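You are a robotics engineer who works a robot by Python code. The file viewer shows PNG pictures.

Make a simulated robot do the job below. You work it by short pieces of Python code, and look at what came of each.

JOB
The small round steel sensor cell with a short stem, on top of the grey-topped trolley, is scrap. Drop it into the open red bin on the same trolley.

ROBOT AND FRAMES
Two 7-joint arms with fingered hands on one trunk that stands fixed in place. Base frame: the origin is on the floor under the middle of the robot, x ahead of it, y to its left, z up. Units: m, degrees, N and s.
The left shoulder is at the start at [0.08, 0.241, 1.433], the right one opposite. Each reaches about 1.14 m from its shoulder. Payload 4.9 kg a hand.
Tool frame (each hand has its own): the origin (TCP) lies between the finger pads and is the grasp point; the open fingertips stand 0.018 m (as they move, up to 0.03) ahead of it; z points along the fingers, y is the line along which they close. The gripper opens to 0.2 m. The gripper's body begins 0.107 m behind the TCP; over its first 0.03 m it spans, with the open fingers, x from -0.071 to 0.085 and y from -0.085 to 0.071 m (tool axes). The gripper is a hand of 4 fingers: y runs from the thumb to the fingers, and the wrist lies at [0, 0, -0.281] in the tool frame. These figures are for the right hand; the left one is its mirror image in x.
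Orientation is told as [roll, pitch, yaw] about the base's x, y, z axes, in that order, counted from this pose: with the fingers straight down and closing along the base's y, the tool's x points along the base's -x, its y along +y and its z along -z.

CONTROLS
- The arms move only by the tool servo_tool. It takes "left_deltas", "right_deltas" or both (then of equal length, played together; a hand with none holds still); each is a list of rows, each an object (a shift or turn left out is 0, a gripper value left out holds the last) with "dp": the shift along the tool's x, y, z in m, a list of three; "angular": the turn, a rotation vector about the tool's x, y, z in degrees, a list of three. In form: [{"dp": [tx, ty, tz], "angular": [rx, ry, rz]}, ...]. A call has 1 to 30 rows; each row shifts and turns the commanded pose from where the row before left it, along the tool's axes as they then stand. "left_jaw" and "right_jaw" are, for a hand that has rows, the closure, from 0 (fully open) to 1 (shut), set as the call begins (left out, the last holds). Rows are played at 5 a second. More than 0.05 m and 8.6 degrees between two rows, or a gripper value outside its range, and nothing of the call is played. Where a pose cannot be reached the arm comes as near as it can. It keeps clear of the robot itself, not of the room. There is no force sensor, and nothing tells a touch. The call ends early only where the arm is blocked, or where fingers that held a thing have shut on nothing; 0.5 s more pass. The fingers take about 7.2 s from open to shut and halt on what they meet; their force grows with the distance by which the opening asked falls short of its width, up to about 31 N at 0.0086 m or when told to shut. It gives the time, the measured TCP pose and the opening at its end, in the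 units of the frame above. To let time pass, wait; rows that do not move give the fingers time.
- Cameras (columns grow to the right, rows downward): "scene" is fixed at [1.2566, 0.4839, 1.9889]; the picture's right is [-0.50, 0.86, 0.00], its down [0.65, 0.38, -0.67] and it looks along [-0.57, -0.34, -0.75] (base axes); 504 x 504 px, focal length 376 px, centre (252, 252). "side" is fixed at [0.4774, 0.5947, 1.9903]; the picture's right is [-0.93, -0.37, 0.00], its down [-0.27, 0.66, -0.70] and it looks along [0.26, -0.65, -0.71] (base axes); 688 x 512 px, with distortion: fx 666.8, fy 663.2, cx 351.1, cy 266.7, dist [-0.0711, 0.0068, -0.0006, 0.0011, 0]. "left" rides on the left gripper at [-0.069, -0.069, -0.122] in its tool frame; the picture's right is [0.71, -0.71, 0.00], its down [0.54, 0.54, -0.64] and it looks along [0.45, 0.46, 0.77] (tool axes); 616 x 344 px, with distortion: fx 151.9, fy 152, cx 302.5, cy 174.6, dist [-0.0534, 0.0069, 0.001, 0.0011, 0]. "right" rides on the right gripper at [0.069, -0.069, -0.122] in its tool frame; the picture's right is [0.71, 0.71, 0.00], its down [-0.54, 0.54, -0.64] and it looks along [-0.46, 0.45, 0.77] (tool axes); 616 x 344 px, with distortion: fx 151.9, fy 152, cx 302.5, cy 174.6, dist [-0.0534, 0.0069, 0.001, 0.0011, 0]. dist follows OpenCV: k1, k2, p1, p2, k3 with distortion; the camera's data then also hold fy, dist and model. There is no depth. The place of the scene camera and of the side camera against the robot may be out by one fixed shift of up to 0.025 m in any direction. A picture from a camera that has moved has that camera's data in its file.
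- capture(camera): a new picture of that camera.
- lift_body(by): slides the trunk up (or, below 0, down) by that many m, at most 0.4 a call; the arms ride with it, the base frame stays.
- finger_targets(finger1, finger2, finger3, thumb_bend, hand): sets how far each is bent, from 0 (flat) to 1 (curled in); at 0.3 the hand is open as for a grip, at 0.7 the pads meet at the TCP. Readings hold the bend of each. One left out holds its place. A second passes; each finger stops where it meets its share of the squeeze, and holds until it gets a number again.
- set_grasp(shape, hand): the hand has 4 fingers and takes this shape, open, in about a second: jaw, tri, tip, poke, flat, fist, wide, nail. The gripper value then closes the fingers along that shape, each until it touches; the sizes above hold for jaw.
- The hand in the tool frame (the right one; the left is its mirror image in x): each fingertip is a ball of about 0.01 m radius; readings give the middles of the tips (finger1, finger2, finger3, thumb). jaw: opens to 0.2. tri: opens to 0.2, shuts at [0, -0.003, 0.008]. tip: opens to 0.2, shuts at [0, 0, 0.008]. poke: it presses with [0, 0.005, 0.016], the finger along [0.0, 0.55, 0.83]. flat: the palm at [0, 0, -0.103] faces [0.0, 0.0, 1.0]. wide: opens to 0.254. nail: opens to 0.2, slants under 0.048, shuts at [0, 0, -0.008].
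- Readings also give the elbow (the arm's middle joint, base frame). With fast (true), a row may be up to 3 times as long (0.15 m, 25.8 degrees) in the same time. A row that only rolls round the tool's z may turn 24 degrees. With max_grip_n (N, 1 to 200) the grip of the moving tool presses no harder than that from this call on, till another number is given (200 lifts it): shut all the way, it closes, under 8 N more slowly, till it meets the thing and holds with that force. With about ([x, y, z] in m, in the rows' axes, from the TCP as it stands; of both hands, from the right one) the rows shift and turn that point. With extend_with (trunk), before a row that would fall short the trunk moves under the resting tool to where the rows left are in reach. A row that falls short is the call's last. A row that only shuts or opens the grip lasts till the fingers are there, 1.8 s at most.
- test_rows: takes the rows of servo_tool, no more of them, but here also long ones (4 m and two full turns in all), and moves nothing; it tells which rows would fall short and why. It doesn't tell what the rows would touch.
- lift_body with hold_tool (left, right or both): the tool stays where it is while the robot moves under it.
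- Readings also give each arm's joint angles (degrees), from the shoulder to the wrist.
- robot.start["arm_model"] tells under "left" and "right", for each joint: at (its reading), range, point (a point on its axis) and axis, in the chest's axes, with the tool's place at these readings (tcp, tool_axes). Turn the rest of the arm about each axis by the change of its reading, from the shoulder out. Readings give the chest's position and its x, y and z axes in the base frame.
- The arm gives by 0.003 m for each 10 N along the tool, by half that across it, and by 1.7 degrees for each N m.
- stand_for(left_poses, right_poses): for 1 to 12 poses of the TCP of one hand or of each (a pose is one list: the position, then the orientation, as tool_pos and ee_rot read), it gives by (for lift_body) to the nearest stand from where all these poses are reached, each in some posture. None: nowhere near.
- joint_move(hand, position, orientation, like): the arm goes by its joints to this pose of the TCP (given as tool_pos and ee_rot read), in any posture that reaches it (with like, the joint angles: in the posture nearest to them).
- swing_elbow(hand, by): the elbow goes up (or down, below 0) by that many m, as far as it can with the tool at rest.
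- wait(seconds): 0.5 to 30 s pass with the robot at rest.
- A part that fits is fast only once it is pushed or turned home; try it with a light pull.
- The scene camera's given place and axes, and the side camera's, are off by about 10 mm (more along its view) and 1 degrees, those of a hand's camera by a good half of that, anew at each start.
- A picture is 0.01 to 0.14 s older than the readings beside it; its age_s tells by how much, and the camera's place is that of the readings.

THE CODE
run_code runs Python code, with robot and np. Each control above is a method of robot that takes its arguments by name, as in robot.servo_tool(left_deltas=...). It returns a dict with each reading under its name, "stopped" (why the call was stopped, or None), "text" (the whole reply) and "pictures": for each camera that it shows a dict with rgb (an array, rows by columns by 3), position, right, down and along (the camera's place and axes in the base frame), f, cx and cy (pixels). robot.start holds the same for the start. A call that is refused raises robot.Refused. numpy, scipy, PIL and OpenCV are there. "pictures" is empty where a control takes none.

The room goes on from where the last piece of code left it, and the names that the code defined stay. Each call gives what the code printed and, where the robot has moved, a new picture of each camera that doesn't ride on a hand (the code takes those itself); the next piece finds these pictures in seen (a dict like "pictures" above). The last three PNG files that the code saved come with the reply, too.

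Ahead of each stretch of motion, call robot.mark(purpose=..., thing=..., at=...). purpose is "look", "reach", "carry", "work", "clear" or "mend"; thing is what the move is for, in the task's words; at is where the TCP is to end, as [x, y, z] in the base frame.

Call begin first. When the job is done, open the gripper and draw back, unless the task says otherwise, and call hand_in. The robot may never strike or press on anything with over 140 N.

Request:
begin()

```text
The code runs in /workdir/runs/start0.
t: 0.0
left_tool_pos: [0.5866, 0.6587, 1.2447]
left_ee_rot: [-0.1, 0.2, 0.0]
left_opening: 0.1996
left_shape: jaw
left_bend: [0.3, 0.3, 0.3, 0.3]
left_fingertips: [[-0.11, 0.0001, 0.008], [0.0006, 0.1101, 0.008], [0.1098, -0.0002, 0.0076], [-0.0005, -0.11, 0.0077]]
left_joint angles: [-2.8, 87.0, 74.5, 92.3, -87.3, -105.6, 1.2]
left_elbow: [0.5273, 0.2583, 1.423]
right_tool_pos: [0.7334, -0.3531, 1.3514]
right_ee_rot: [0.0, 0.1, 0.1]
right_opening: 0.1999
right_shape: jaw
right_bend: [0.3, 0.3, 0.3, 0.3]
right_fingertips: [[0.1086, 0.0006, 0.0075], [0.0003, 0.1092, 0.0077], [-0.1093, -0.0001, 0.008], [-0.0002, -0.1104, 0.0071]]
right_joint angles: [-33.4, 108.5, 84.6, 86.3, 72.0, 96.1, 35.2]
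right_elbow: [0.4588, -0.0431, 1.578]
trunk travel left (down, up): [-0.451, 0.389]
chest position: [0.0078, 0.0013, 1.4328]
chest axes: [[1.0, -0.0002, -0.0055], [0.0002, 1.0, -0.0013], [0.0055, 0.0013, 1.0]]
at 0 s; pictures: scene, side
```

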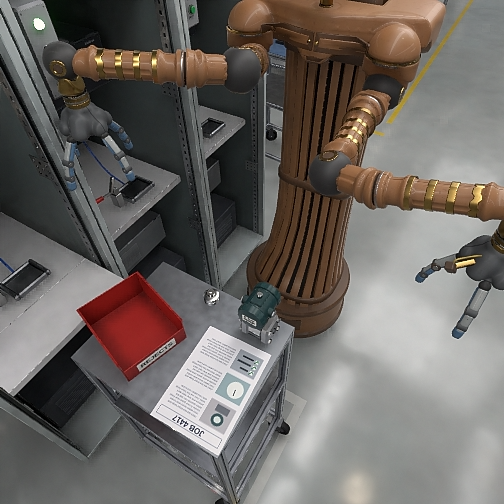

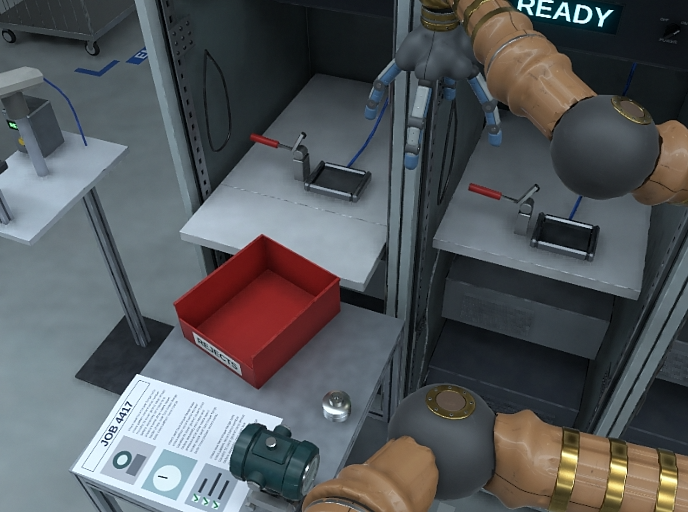

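```python
import cv2
from PIL import Image
S=robot.start
P=S['pictures']
for k,v in P.items():
    print(k,{a:(b if a!='rgb' else b.shape) for a,b in v.items()})
def crop(p,box,s,name):
    im=Image.fromarray(p['rgb']).crop(box)
    im=im.resize((im.width*s,im.height*s),Image.BICUBIC); im.save(name)
crop(P['scene'],(180,266,244,330),12,'a.png')
crop(P['side'],(300,370,372,442),12,'b.png')
r=robot.capture(camera='right')
print(r['text'])
pr0=r['pictures']['right']
print({a:(b if a!='rgb' else b.shape) for a,b in pr0.items()})
crop(pr0,(0,0,616,344),2,'c.png')
print(S['arm_model'])
```

```text
scene {'position': array([1.2566, 0.4839, 1.9889]), 'right': array([-0.5037,  0.8639,  0.    ]), 'down': array([ 0.645 ,  0.3761, -0.6652]), 'along': array([-0.5747, -0.3351, -0.7467]), 'f': 376.3, 'cx': 252.0, 'cy': 252.0, 'age_s': 0.112, 'rgb': (504, 504, 3)}
right {'position': array([ 0.6636, -0.4216,  1.4728]), 'right': array([-0.7065,  0.7077,  0.0012]), 'down': array([0.5441, 0.5421, 0.6404]), 'along': array([ 0.4526,  0.453 , -0.7681]), 'f': 151.9, 'cx': 302.5, 'cy': 174.6, 'fy': 152.0, 'dist': array([-0.0534,  0.0069,  0.001 ,  0.0011,  0.    ]), 'model': 'radial', 'age_s': 0.098, 'rgb': (344, 616, 3)}
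left {'position': array([0.6555, 0.5897, 1.3673]), 'right': array([-0.7074, -0.7068,  0.0022]), 'down': array([-0.5403,  0.5428,  0.643 ]), 'along': array([-0.4556,  0.4537, -0.7658]), 'f': 151.9, 'cx': 302.5, 'cy': 174.6, 'fy': 152.0, 'dist': array([-0.0534,  0.0069,  0.001 ,  0.0011,  0.    ]), 'model': 'radial', 'age_s': 0.111, 'rgb': (344, 616, 3)}
side {'position': array([0.4774, 0.5947, 1.9903]), 'right': array([-0.9277, -0.3732,  0.    ]), 'down': array([-0.2658,  0.6607, -0.702 ]), 'along': array([ 0.262 , -0.6512, -0.7122]), 'f': 666.8, 'cx': 351.1, 'cy': 266.7, 'fy': 663.2, 'dist': array([-0.0711,  0.0068, -0.0006,  0.0011,  0.    ]), 'model': 'radial', 'age_s': 0.116, 'rgb': (512, 688, 3)}
taken
{'position': array([ 0.6636, -0.4216,  1.4728]), 'right': array([-0.7065,  0.7077,  0.0012]), 'down': array([0.5441, 0.5421, 0.6404]), 'along': array([ 0.4526,  0.453 , -0.7681]), 'f': 151.9, 'cx': 302.5, 'cy': 174.6, 'fy': 152.0, 'dist': array([-0.0534,  0.0069,  0.001 ,  0.0011,  0.    ]), 'model': 'radial', 'age_s': 0.098, 'rgb': (344, 616, 3)}
{'left': {'at': [-2.75, 87.02, 74.47, 92.29, -87.27, -105.6, 1.24], 'range': [[-107.0, 107.0], [-66.0, 124.0], [-147.0, 147.0], [2.0, 147.0], [-164.0, 164.0], [-115.0, 115.0], [-172.0, 172.0]], 'point': [[0.0715, 0.239, 0.1112], [0.0721, 0.2391, 0.0009], [0.206, 0.2327, -0.0054], [0.5207, 0.2575, -0.0089], [0.5646, 0.3843, 0.0254], [0.5699, 0.6544, 0.1013], [0.5706, 0.6545, 0.0313]], 'axis': [[-0.0055, -0.0013, 1.0], [-0.048, -0.9988, -0.0015], [-0.9978, 0.0479, 0.0466], [0.032, -0.271, 0.9621], [-0.0188, -0.9625, -0.2705], [0.9997, -0.0224, 0.0099], [-0.01, -0.0015, 0.9999]], 'slides': [False, False, False, False, False, False, False], 'tcp': [0.5727, 0.6549, -0.1794], 'tool_axes': [[-1.0, 0.0007, -0.01], [0.0006, 1.0, 0.0015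], [0.01, 0.0015, -0.9999]]}, 'right': {'at': [-33.37, 108.46, 84.63, 86.32, 72.04, 96.15, 35.22], 'range': [[-107.0, 107.0], [-66.0, 124.0], [-147.0, 147.0], [2.0, 147.0], [-164.0, 164.0], [-115.0, 115.0], [-172.0, 172.0]], 'point': [[0.0715, -0.2429, 0.1106], [0.0721, -0.2428, 0.0002], [0.1782, -0.1728, 0.0434], [0.4472, -0.0447, 0.1478], [0.554, -0.1283, 0.1756], [0.7146, -0.3564, 0.2067], [0.7153, -0.3562, 0.1367]], 'axis': [[0.0055, 0.0013, -1.0], [0.5501, -0.8351, 0.002], [0.7904, 0.5214, 0.3217], [0.32, 0.0964, -0.9425], [0.5721, -0.8126, 0.1111], [0.8171, 0.5765, 0.0092], [0.0098, 0.002, -0.9999]], 'slides': [False, False, False, False, False, False, False], 'tcp': [0.7174, -0.3558, -0.074], 'tool_axes': [[-1.0, 0.0003, -0.0098], [0.0002, 1.0, 0.002], [0.0098, 0.002, -0.9999]]}}
at 0 s; pictures: a.png, b.png, c.png
```

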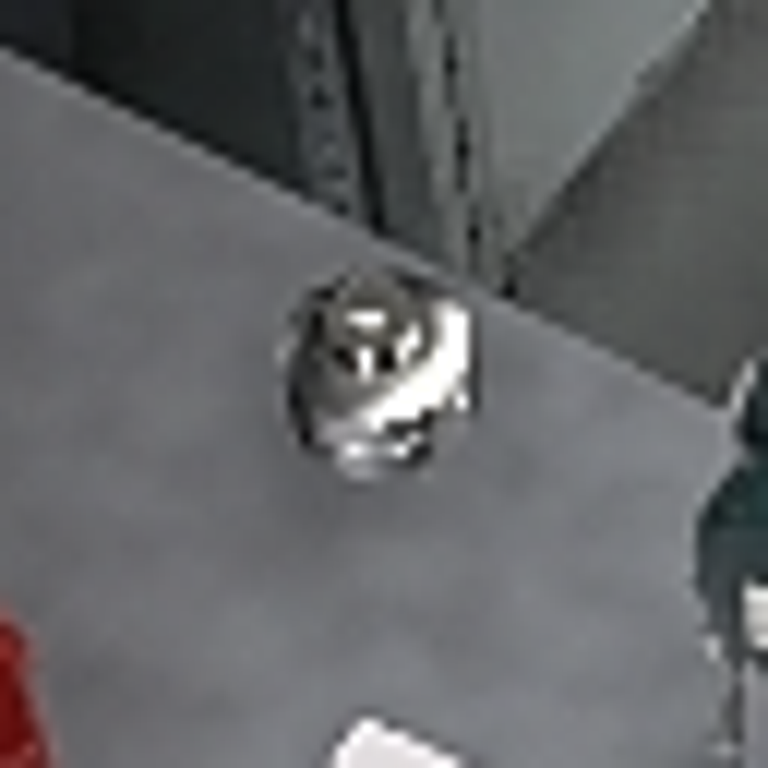

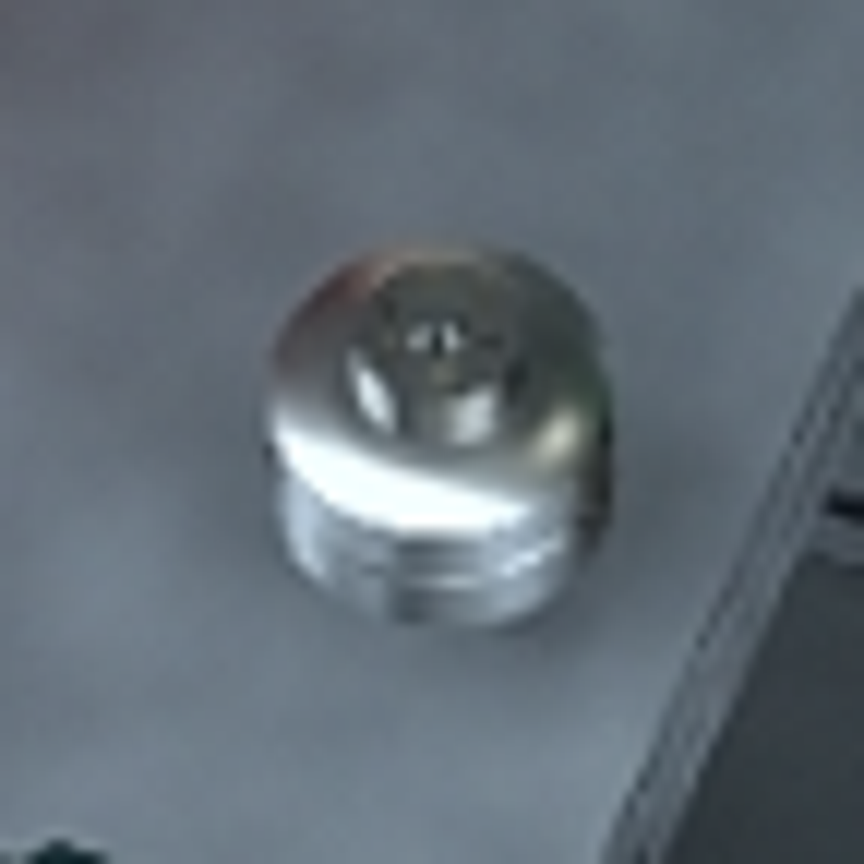

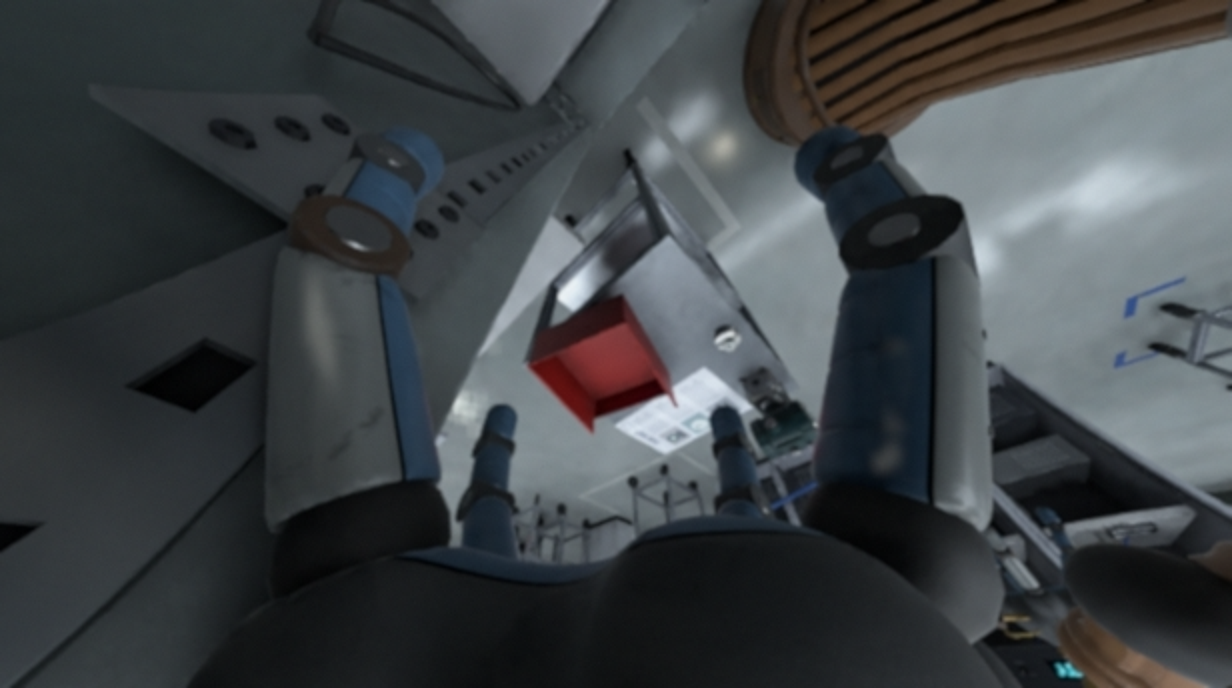

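```python
crop(P['scene'],(60,250,310,470),5,'a.png')
crop(P['side'],(60,220,420,512),4,'b.png')
crop(pr0,(250,90,420,240),8,'c.png')
```

```text
at 0 s; pictures: a.png, b.png, c.png
```

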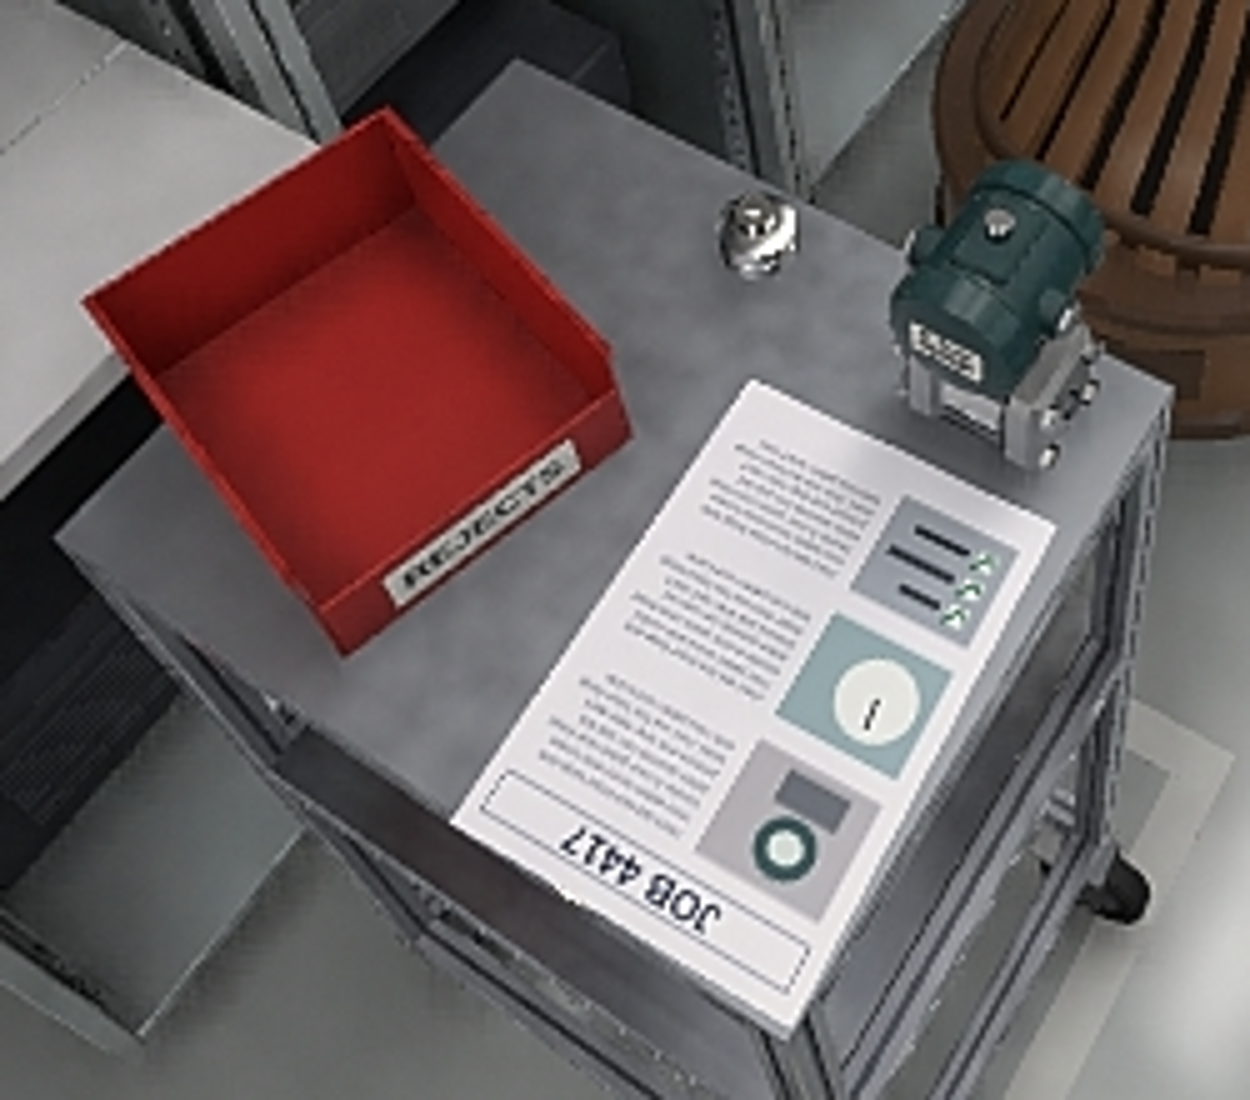

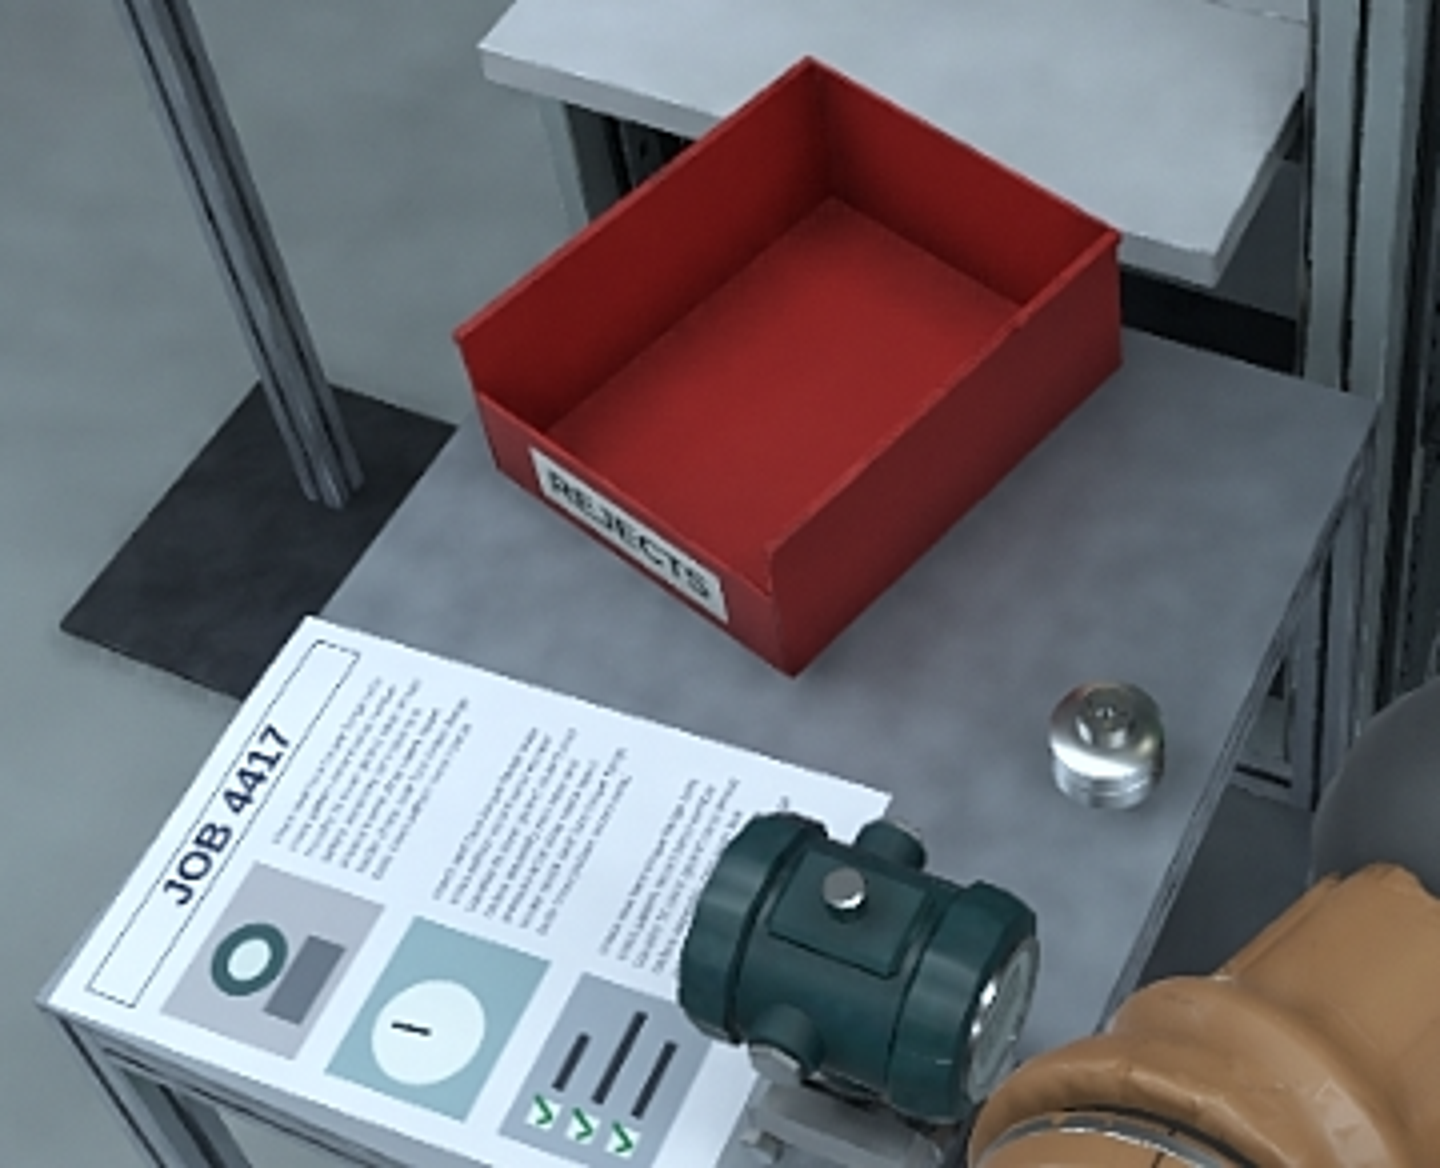

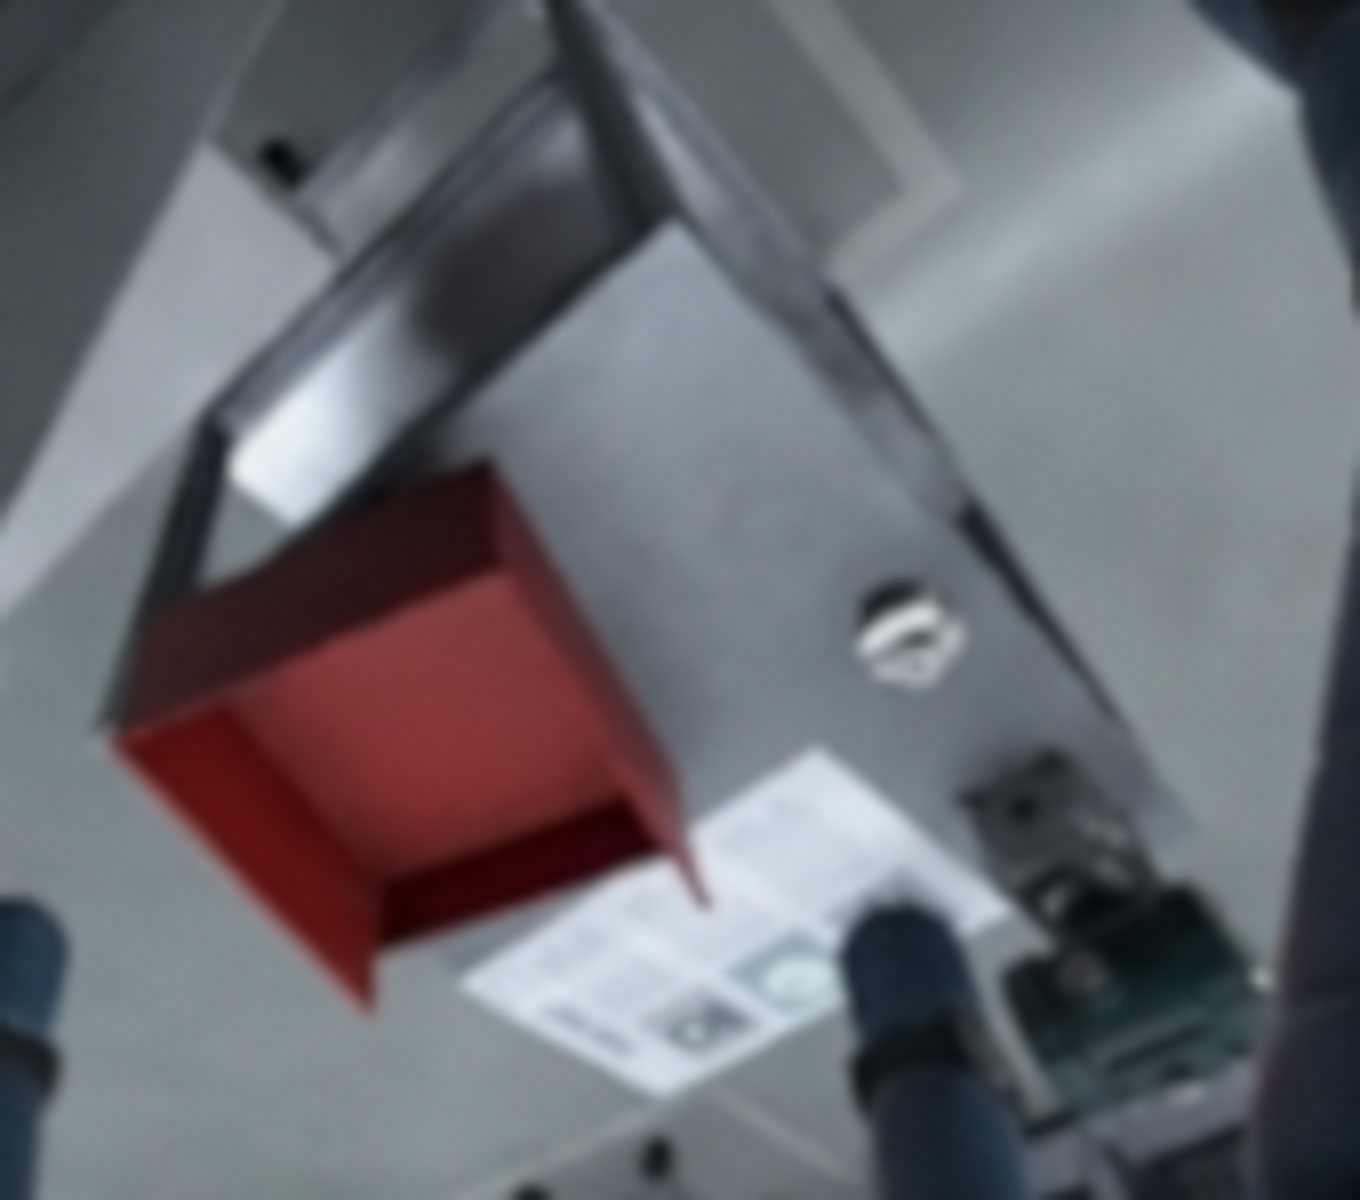

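```python
from scipy.spatial.transform import Rotation as Rot
from scipy.optimize import least_squares
R0=np.diag([-1.,1,-1])
def Rtool(rpy): return Rot.from_euler('xyz',rpy,degrees=True).as_matrix()@R0
def camR(p): 
    M=np.array([p['right'],p['down'],p['along']]); u,s,vt=np.linalg.svd(M); return u@vt
def proj(p,X,d=None):
    X=np.atleast_2d(X); R=camR(p); c=np.array(p['position'])
    if d is not None:
        c=c+R.T@d[:3]; R=Rot.from_rotvec(d[3:]).as_matrix()@R
    q=(X-c)@R.T; x=q[:,0]/q[:,2]; y=q[:,1]/q[:,2]
    k=p.get('dist',np.zeros(5)); r2=x*x+y*y; f=1+k[0]*r2+k[1]*r2**2+k[4]*r2**3
    xd=x*f+2*k[2]*x*y+k[3]*(r2+2*x*x); yd=y*f+k[2]*(r2+2*y*y)+2*k[3]*x*y
    return np.c_[p['f']*xd+p['cx'],p.get('fy',p['f'])*yd+p['cy']]
def ray(p,uv,d=None):
    K=np.array([[p['f'],0,p['cx']],[0,p.get('fy',p['f']),p['cy']],[0,0,1.]])
    n=cv2.undistortPointsIter(np.array([[uv]],float),K,np.array(p.get('dist',np.zeros(5)),float),None,None,(3,100,1e-9))[0,0]
    R=camR(p); c=np.array(p['position'])
    if d is not None:
        c=c+R.T@d[:3]; R=Rot.from_rotvec(d[3:]).as_matrix()@R
    v=R.T@np.r_[n,1]; return c,v/np.linalg.norm(v)
def tri(rs):
    A=sum(np.eye(3)-np.outer(v,v) for c,v in rs); b=sum((np.eye(3)-np.outer(v,v))@c for c,v in rs)
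    X=np.linalg.solve(A,b); return X,[np.linalg.norm(np.cross(X-c,v)) for c,v in rs]
a=lambda x,y:(60+x/5,250+y/5); b=lambda x,y:(60+x/4,220+y/4); c=lambda x,y:(250+x/8,90+y/8)
cams={'scene':P['scene'],'side':P['side'],'r0':pr0}
obs={
'bin_far_top':{'scene':a(83,300),'side':b(809,56),'r0':c(108,742)},
'bin_near_top':{'scene':a(387,106),'side':b(1120,235),'r0':c(505,565)},
'bin_front_near_top':{'scene':a(610,349),'side':b(772,551),'r0':c(708,910)},
'bin_front_far_top':{'scene':a(290,587),'side':b(456,335),'r0':c(370,1018)},
'bin_front_near_bot':{'scene':a(633,436),'side':b(794,679)},
'bin_front_far_bot':{'scene':a(344,658),'side':b(498,468)},
'sheet1':{'scene':a(752,379),'side':b(892,796),'r0':c(818,745)},
'sheet2':{'scene':a(450,822),'side':b(308,616),'r0':c(458,987)},
'sheet3':{'scene':a(790,1030),'side':b(47,1003),'r0':c(665,1098)},
'trolley1':{'scene':a(517,59),'side':b(1378,403),'r0':c(678,220)},
'cell':{'scene':a(758,235),'side':b(1107,745),'r0':c(908,632)},
'tx_knob':{'scene':a(997,221),'side':b(845,886)},
'dial':{'scene':a(785,848),'side':b(249,959),'r0':c(692,1030)},
}
for k,o in obs.items():
    X,e=tri([ray(cams[n],uv) for n,uv in o.items()]); print(k,X.round(4),np.round(e,4))
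def tips(r,h):
    return np.array(r[h+'_tool_pos'])+np.array(r[h+'_fingertips'])@Rtool(r[h+'_ee_rot']).T
from PIL import ImageDraw
def cropm(p,box,s,name,pts):
    im=Image.fromarray(p['rgb']).crop(box); im=im.resize((im.width*s,im.height*s),Image.BICUBIC)
    D=ImageDraw.Draw(im)
    for u,v in pts:
        x=(u-box[0])*s;y=(v-box[1])*s; D.ellipse([x-2,y-2,x+2,y+2],fill=(255,255,0))
    im.save(name)
print(proj(P['scene'],tips(S,'right')),proj(P['side'],tips(S,'right')),proj(P['scene'],tips(S,'left')),proj(pr0,tips(S,'right')))
cropm(P['scene'],(45,120,155,205),10,'a.png',proj(P['scene'],tips(S,'right')))
cropm(P['side'],(350,60,520,180),7,'b.png',proj(P['side'],tips(S,'right')))
cropm(P['scene'],(404,240,504,350),9,'c.png',proj(P['scene'],tips(S,'left')))
```

```text
bin_far_top [ 1.0084 -0.2542  1.0818] [0.0137 0.0035 0.0114]
bin_near_top [ 0.8182 -0.1984  1.0819] [0.016  0.0008 0.0154]
bin_front_near_top [0.8867 0.0275 1.0812] [0.0145 0.002  0.0157]
bin_front_far_top [ 1.0771 -0.0295  1.0791] [0.0127 0.0008 0.0127]
bin_front_near_bot [0.8793 0.0389 0.999 ] [0.0034 0.0034]
bin_front_far_bot [ 1.0654 -0.0154  0.9983] [0.0031 0.0031]
sheet1 [0.8192 0.0667 0.9834] [0.0148 0.0023 0.0148]
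sheet2 [1.1111 0.0804 0.9842] [0.0126 0.0014 0.0137]
sheet3 [1.1013 0.2884 0.9836] [0.0095 0.0023 0.0111]
trolley1 [ 0.6945 -0.2202  0.9865] [0.0176 0.0028 0.0173]
cell [0.7386 0.0178 0.9995] [0.0149 0.0029 0.015 ]
tx_knob [0.751  0.2092 1.18  ] [0.0028 0.0028]
dial [1.0349 0.2376 0.9815] [0.0127 0.0013 0.0135]
[[116.69250105 153.90484874]
 [118.22584883 185.16695488]
 [ 58.47015125 194.74403838]
 [ 61.96705363 161.36739228]] [[480.15774139 141.52363496]
 [398.21898675 163.02446485]
 [359.53381804 115.18908072]
 [436.82588295  96.45141788]] [[449.54098396 345.56832128]
 [509.98004544 329.35324316]
 [467.17566703 276.74429614]
 [412.0809073  289.68213836]] [[401.38395757  88.7166689 ]
 [357.23207041 211.30611954]
 [247.05204115 211.32414884]
 [199.21788243  87.6223943 ]]
at 0 s; pictures: a.png, b.png, c.png
```

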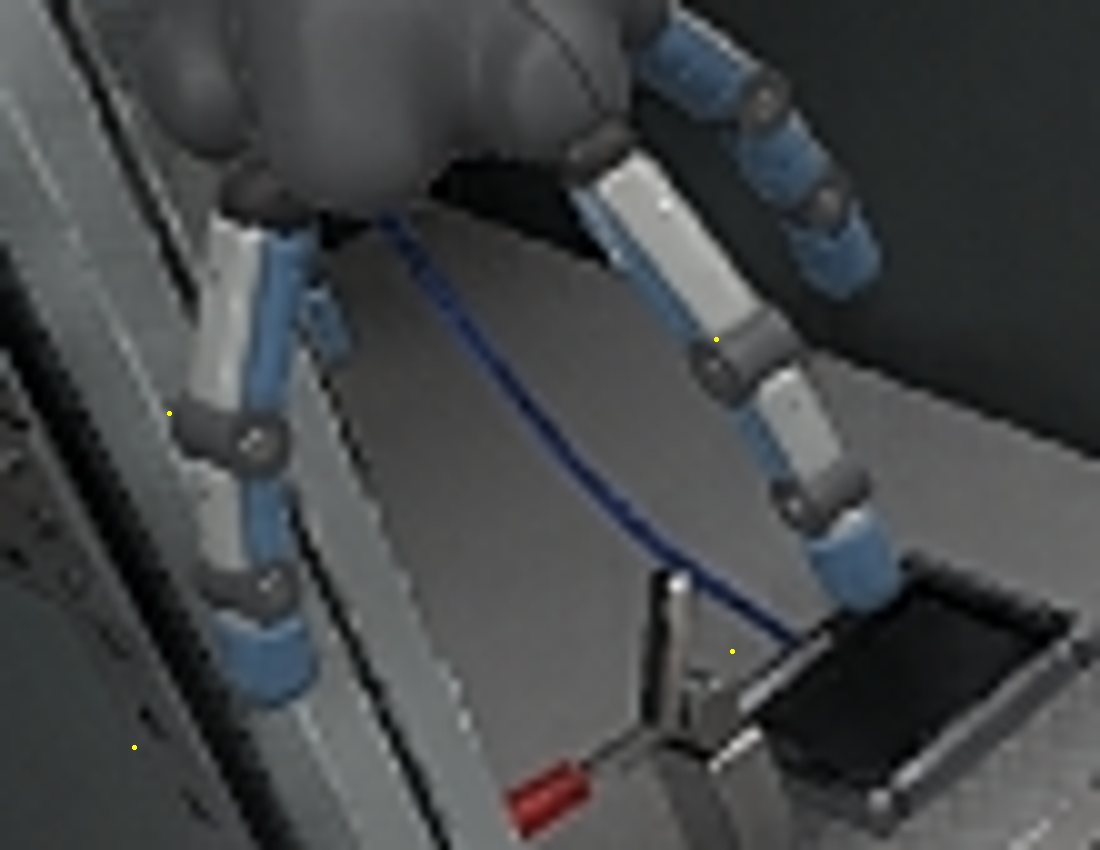

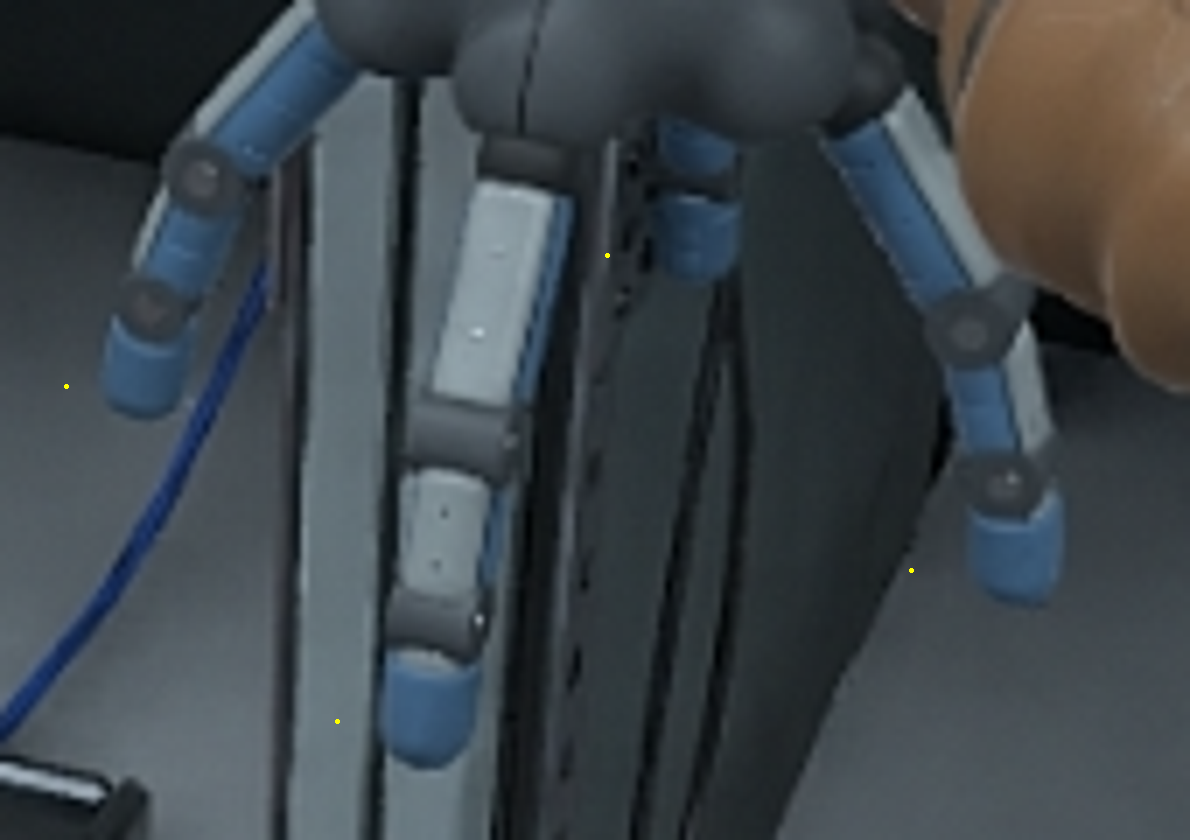

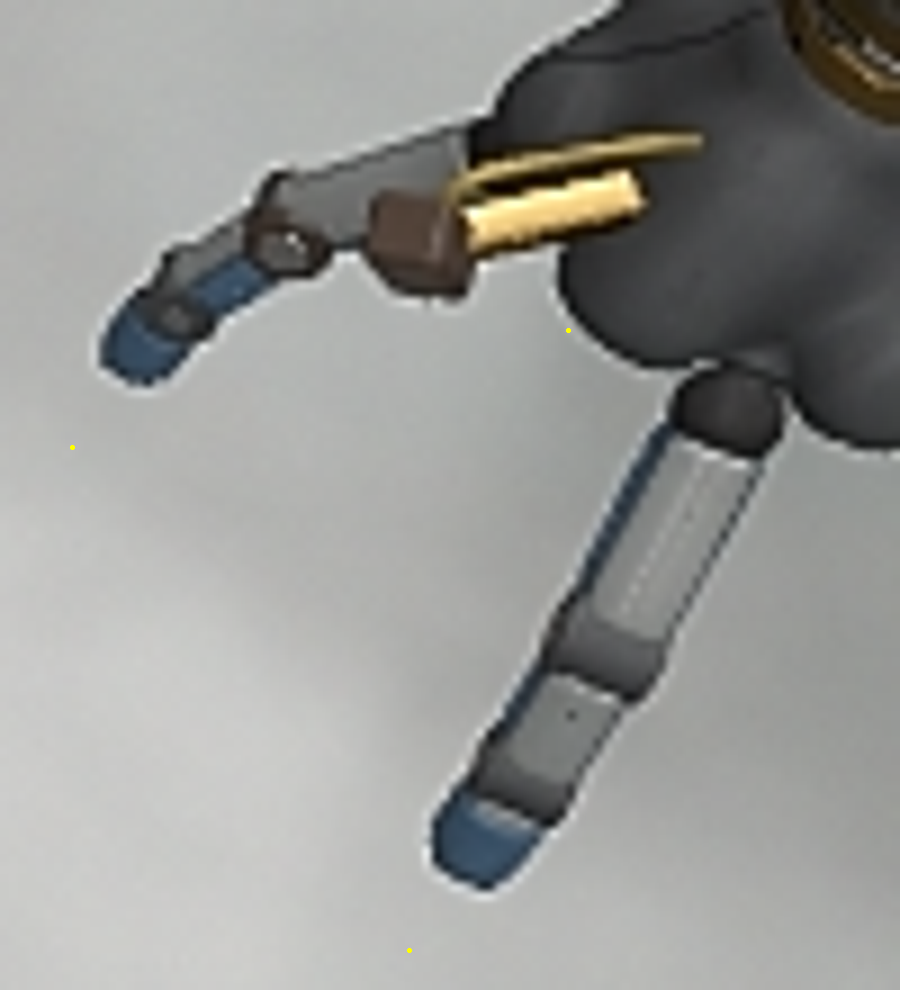

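```python
cropm(pr0,(160,50,450,260),5,'a.png',proj(pr0,tips(S,'right')))
pl0=P['left']
cropm(pl0,(0,0,616,344),2,'b.png',proj(pl0,np.array([[0.74,0.02,1.0]])))
tr=tips(S,'right'); tl=tips(S,'left')
known=[('scene',tr[0],(45+840/10,120+262/10)),('scene',tr[1],(45+860/10,120+573/10)),('scene',tr[2],(45+270/10,120+665/10)),
('side',tr[0],(350+1018/7,60+565/7)),('side',tr[1],(350+430/7,60+726/7)),('side',tr[2],(350+144/7,60+379/7)),('side',tr[3],(350+697/7,60+246/7)),
('scene',tl[0],(404+476/9,240+847/9)),('scene',tl[3],(404+140/9,240+347/9))]
names=list(obs)
grp={'scene':0,'side':1}
def solve(obs,known,cams,planar=('sheet1','sheet2','sheet3','dial','trolley1','bin_front_near_bot','bin_front_far_bot')):
    names=list(obs)
    X0=np.array([tri([ray(cams[n],uv) for n,uv in obs[k].items()])[0] for k in names])
    def dd(x):
        D=x[:18].reshape(3,6).copy(); sh=x[18:21]
        D[0,:3]+=camR(cams['scene'])@sh; D[1,:3]+=camR(cams['side'])@sh
        return D
    def res(x):
        D=dd(x); X=x[21:].reshape(-1,3); r=[]
        for i,k in enumerate(names):
            for n,uv in obs[k].items(): r+=list((proj(cams[n],X[i],D[grp.get(n.split('_')[0],2)])[0]-uv)/(0.5 if k!='cell' else 1.))
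        for n,Xk,uv in known: r+=list((proj(cams[n],Xk,D[grp.get(n.split('_')[0],2)])[0]-uv)/(0.8 if n.split('_')[0] in grp else 2.))
        sig=np.array([[.01,.01,.015,.017,.017,.017]]*2+[[.005,.005,.008,.009,.009,.009]])
        r+=list((x[:18].reshape(3,6)/sig).ravel()); r+=list(x[18:21]/.012)
        z=np.array([X[names.index(k),2] for k in planar]); r+=list((z-z.mean())/.001)
        return np.array(r)
    s=least_squares(res,np.r_[np.zeros(21),X0.ravel()],loss='soft_l1')
    C=np.linalg.inv(s.jac.T@s.jac); sd=np.sqrt(np.diag(C))[21:].reshape(-1,3)
    X=s.x[21:].reshape(-1,3)
    print('cost',s.cost,len(s.fun)); print(dd(s.x).round(4))
    for i,k in enumerate(names): print(k,X[i].round(4),sd[i].round(4))
    return dd(s.x),dict(zip(names,X))
D,XX=solve(obs,known,cams)
print(proj(pr0,tr,D[2]))
```

```text
cost 10.644110519663673 118
[[-0.0106  0.0121 -0.018   0.0133  0.0155  0.0013]
 [-0.0171 -0.0128  0.0074  0.0097  0.0047 -0.0063]
 [-0.0047  0.0032  0.0037 -0.0031  0.0099  0.0016]]
bin_far_top [ 1.0417 -0.2613  1.0665] [0.0022 0.003  0.0038]
bin_near_top [ 0.8461 -0.2042  1.0671] [0.0019 0.0027 0.0036]
bin_front_near_top [0.9136 0.024  1.069 ] [0.0018 0.0021 0.0036]
bin_front_far_top [ 1.1088 -0.0328  1.0666] [0.0021 0.0024 0.0038]
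bin_front_near_bot [0.915  0.0239 0.9694] [0.0021 0.0022 0.0041]
bin_front_far_bot [ 1.1064 -0.0314  0.9693] [0.0025 0.0025 0.0042]
sheet1 [0.8466 0.0629 0.9694] [0.0021 0.0021 0.0041]
sheet2 [1.1435 0.0782 0.9694] [0.0026 0.0023 0.0042]
sheet3 [1.1335 0.2881 0.9694] [0.0027 0.0022 0.0042]
trolley1 [ 0.7203 -0.2281  0.9694] [0.0022 0.0032 0.004 ]
cell [0.7647 0.0128 0.9856] [0.0024 0.0028 0.005 ]
tx_knob [0.7816 0.1993 1.1599] [0.002  0.0019 0.0034]
dial [1.0651 0.2374 0.9694] [0.0025 0.002  0.0042]
[[412.54635095  82.30512571]
 [363.30209349 210.32177461]
 [250.9949464  209.98917404]
 [204.51454555  81.40650397]]
at 0 s; pictures: a.png, b.png
```

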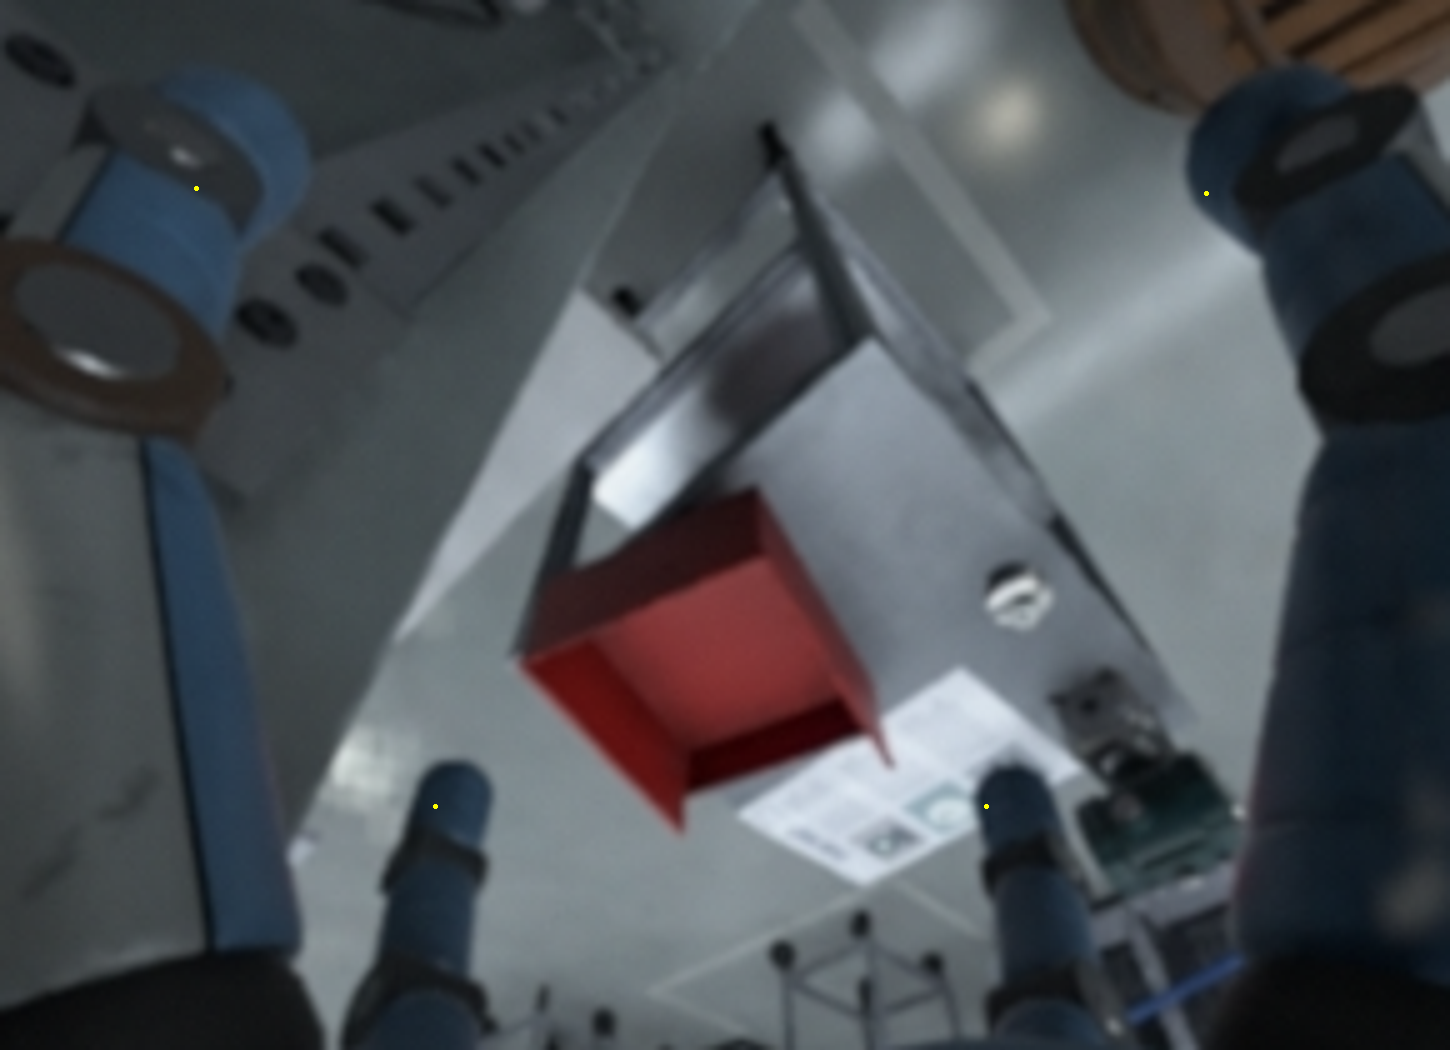

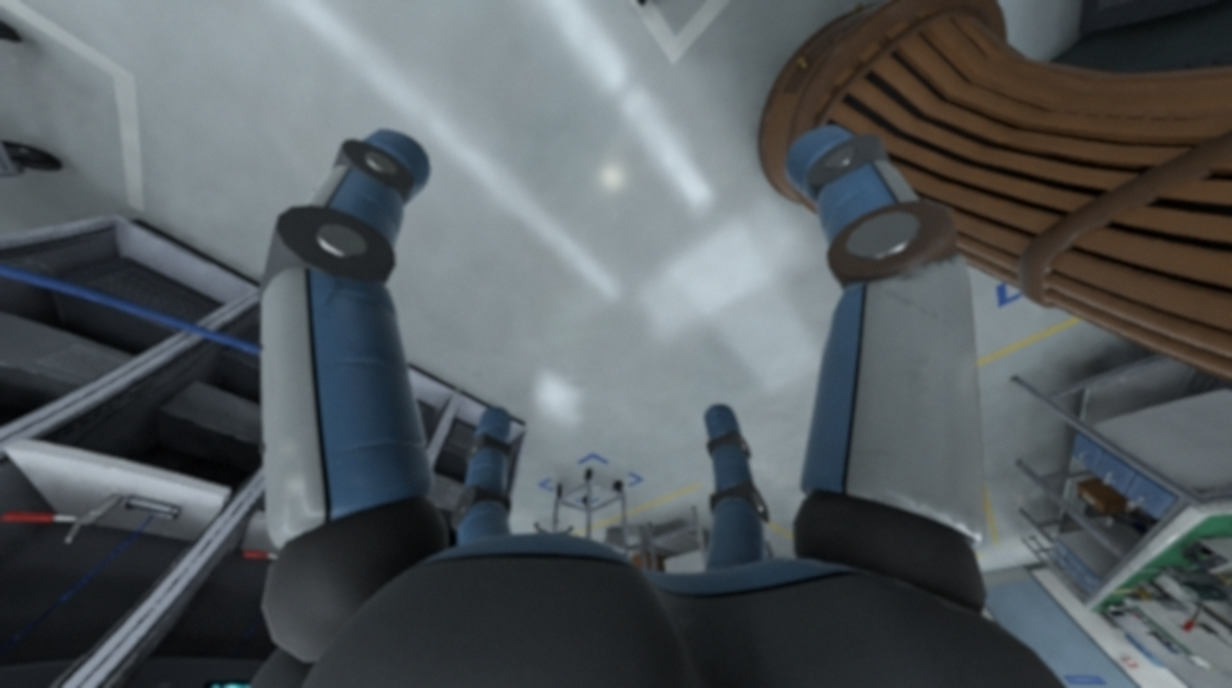

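```python
known+= [('r0',tr[0],(413.6,80.6)),('r0',tr[1],(363,210)),('r0',tr[2],(251,209.6)),('r0',tr[3],(205,81))]
obs['tx_port']={'scene':a(912,243),'side':b(905,822)}
D,XX=solve(obs,known,cams)
zt=XX['sheet1'][2]
def circ(cx,cy,z,r,n=40):
    t=np.linspace(0,2*np.pi,n,endpoint=False); return np.c_[cx+r*np.cos(t),cy+r*np.sin(t),np.full(n,z)]
cx,cy=XX['cell'][:2]
M=np.r_[circ(cx,cy,zt,.024),circ(cx,cy,zt+.025,.025),circ(cx,cy,zt+.042,.01,16)]
cropm(P['scene'],(190,276,234,320),18,'a.png',proj(P['scene'],M,D[0]))
cropm(P['side'],(310,380,362,432),16,'b.png',proj(P['side'],M,D[1]))
def rows_from(p0,Ra,poses):
    rows=[];p=np.array(p0,float);R=Ra
    for q,Q in poses:
        rows.append({'dp':(R.T@(q-p)).tolist(),'angular':Rot.from_matrix(R.T@Q).as_rotvec(degrees=True).tolist()}); p=np.array(q);R=Q
    return rows
def bez(pts,n,ease=True):
    pts=np.array(pts,float); t=np.linspace(0,1,400); from math import comb
    m=len(pts)-1; B=sum(comb(m,i)*((1-t)**(m-i)*t**i)[:,None]*pts[i] for i in range(m+1))
    L=np.r_[0,np.cumsum(np.linalg.norm(np.diff(B,axis=0),axis=1))]; L/=L[-1]
    u=np.arange(1,n+1)/n; s=(0.3*u+0.7*(3*u*u-2*u**3)) if ease else u
    return np.array([np.interp(s,L,B[:,k]) for k in range(3)]).T,s
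def path(pts,Ra,Rb,n):
    Q,s=bez(pts,n); w=Rot.from_matrix(Ra.T@Rb).as_rotvec()
    return [(q,Ra@Rot.from_rotvec(w*si).as_matrix()) for q,si in zip(Q,s)]
p0=np.array(S['right_tool_pos']);Ra=Rtool(S['right_ee_rot'])
Rg=Rtool([0,0,0]); Rb=Rtool([0,-18,0])
test=[(np.array([cx,cy,1.10]),Rg),(np.array([cx,cy,1.0]),Rg),(np.array([cx,cy,1.15]),Rg),(np.array([.965,-.115,1.15]),Rb),(np.array([.97,-.115,1.04]),Rb),(np.array([.92,-.115,1.22]),Rb)]
print(Rb[:,2])
print(robot.test_rows(right_deltas=rows_from(p0,Ra,test))['text'])
```

```text
cost 13.920303075838254 130
[[-0.0114  0.0121 -0.0182  0.0132  0.0149  0.0015]
 [-0.0189 -0.0105  0.0069  0.0079  0.0035 -0.0069]
 [-0.0053  0.0038  0.004  -0.0033  0.0089  0.0007]]
bin_far_top [ 1.0418 -0.2612  1.0669] [0.002  0.0022 0.0027]
bin_near_top [ 0.8463 -0.204   1.0674] [0.0017 0.0017 0.0023]
bin_front_near_top [0.9138 0.0243 1.0694] [0.0017 0.0018 0.0026]
bin_front_far_top [ 1.1089 -0.0327  1.067 ] [0.0019 0.0022 0.0028]
bin_front_near_bot [0.9152 0.0242 0.97  ] [0.002  0.0019 0.0029]
bin_front_far_bot [ 1.1064 -0.0313  0.9699] [0.0024 0.0022 0.0029]
sheet1 [0.8468 0.0633 0.97  ] [0.002  0.0018 0.0028]
sheet2 [1.1436 0.0782 0.9699] [0.0024 0.0021 0.0029]
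sheet3 [1.1336 0.2881 0.97  ] [0.0026 0.0021 0.003 ]
trolley1 [ 0.7205 -0.2277  0.9699] [0.0019 0.0021 0.0027]
cell [0.765  0.0133 0.9861] [0.0023 0.0025 0.004 ]
tx_knob [0.782  0.2    1.1602] [0.0019 0.0019 0.003 ]
dial [1.0653 0.2375 0.97  ] [0.0024 0.002  0.0029]
tx_port [0.7892 0.1456 1.1124] [0.0025 0.0034 0.0061]
[ 0.30901699  0.         -0.95105652]
every row is in reach
right fingertips at the last pose, as now bent (base frame): [[0.817, -0.116, 1.18], [0.921, -0.007, 1.214], [1.024, -0.116, 1.248], [0.92, -0.226, 1.214]]
at 0 s; pictures: scene, side, a.png, b.png
```

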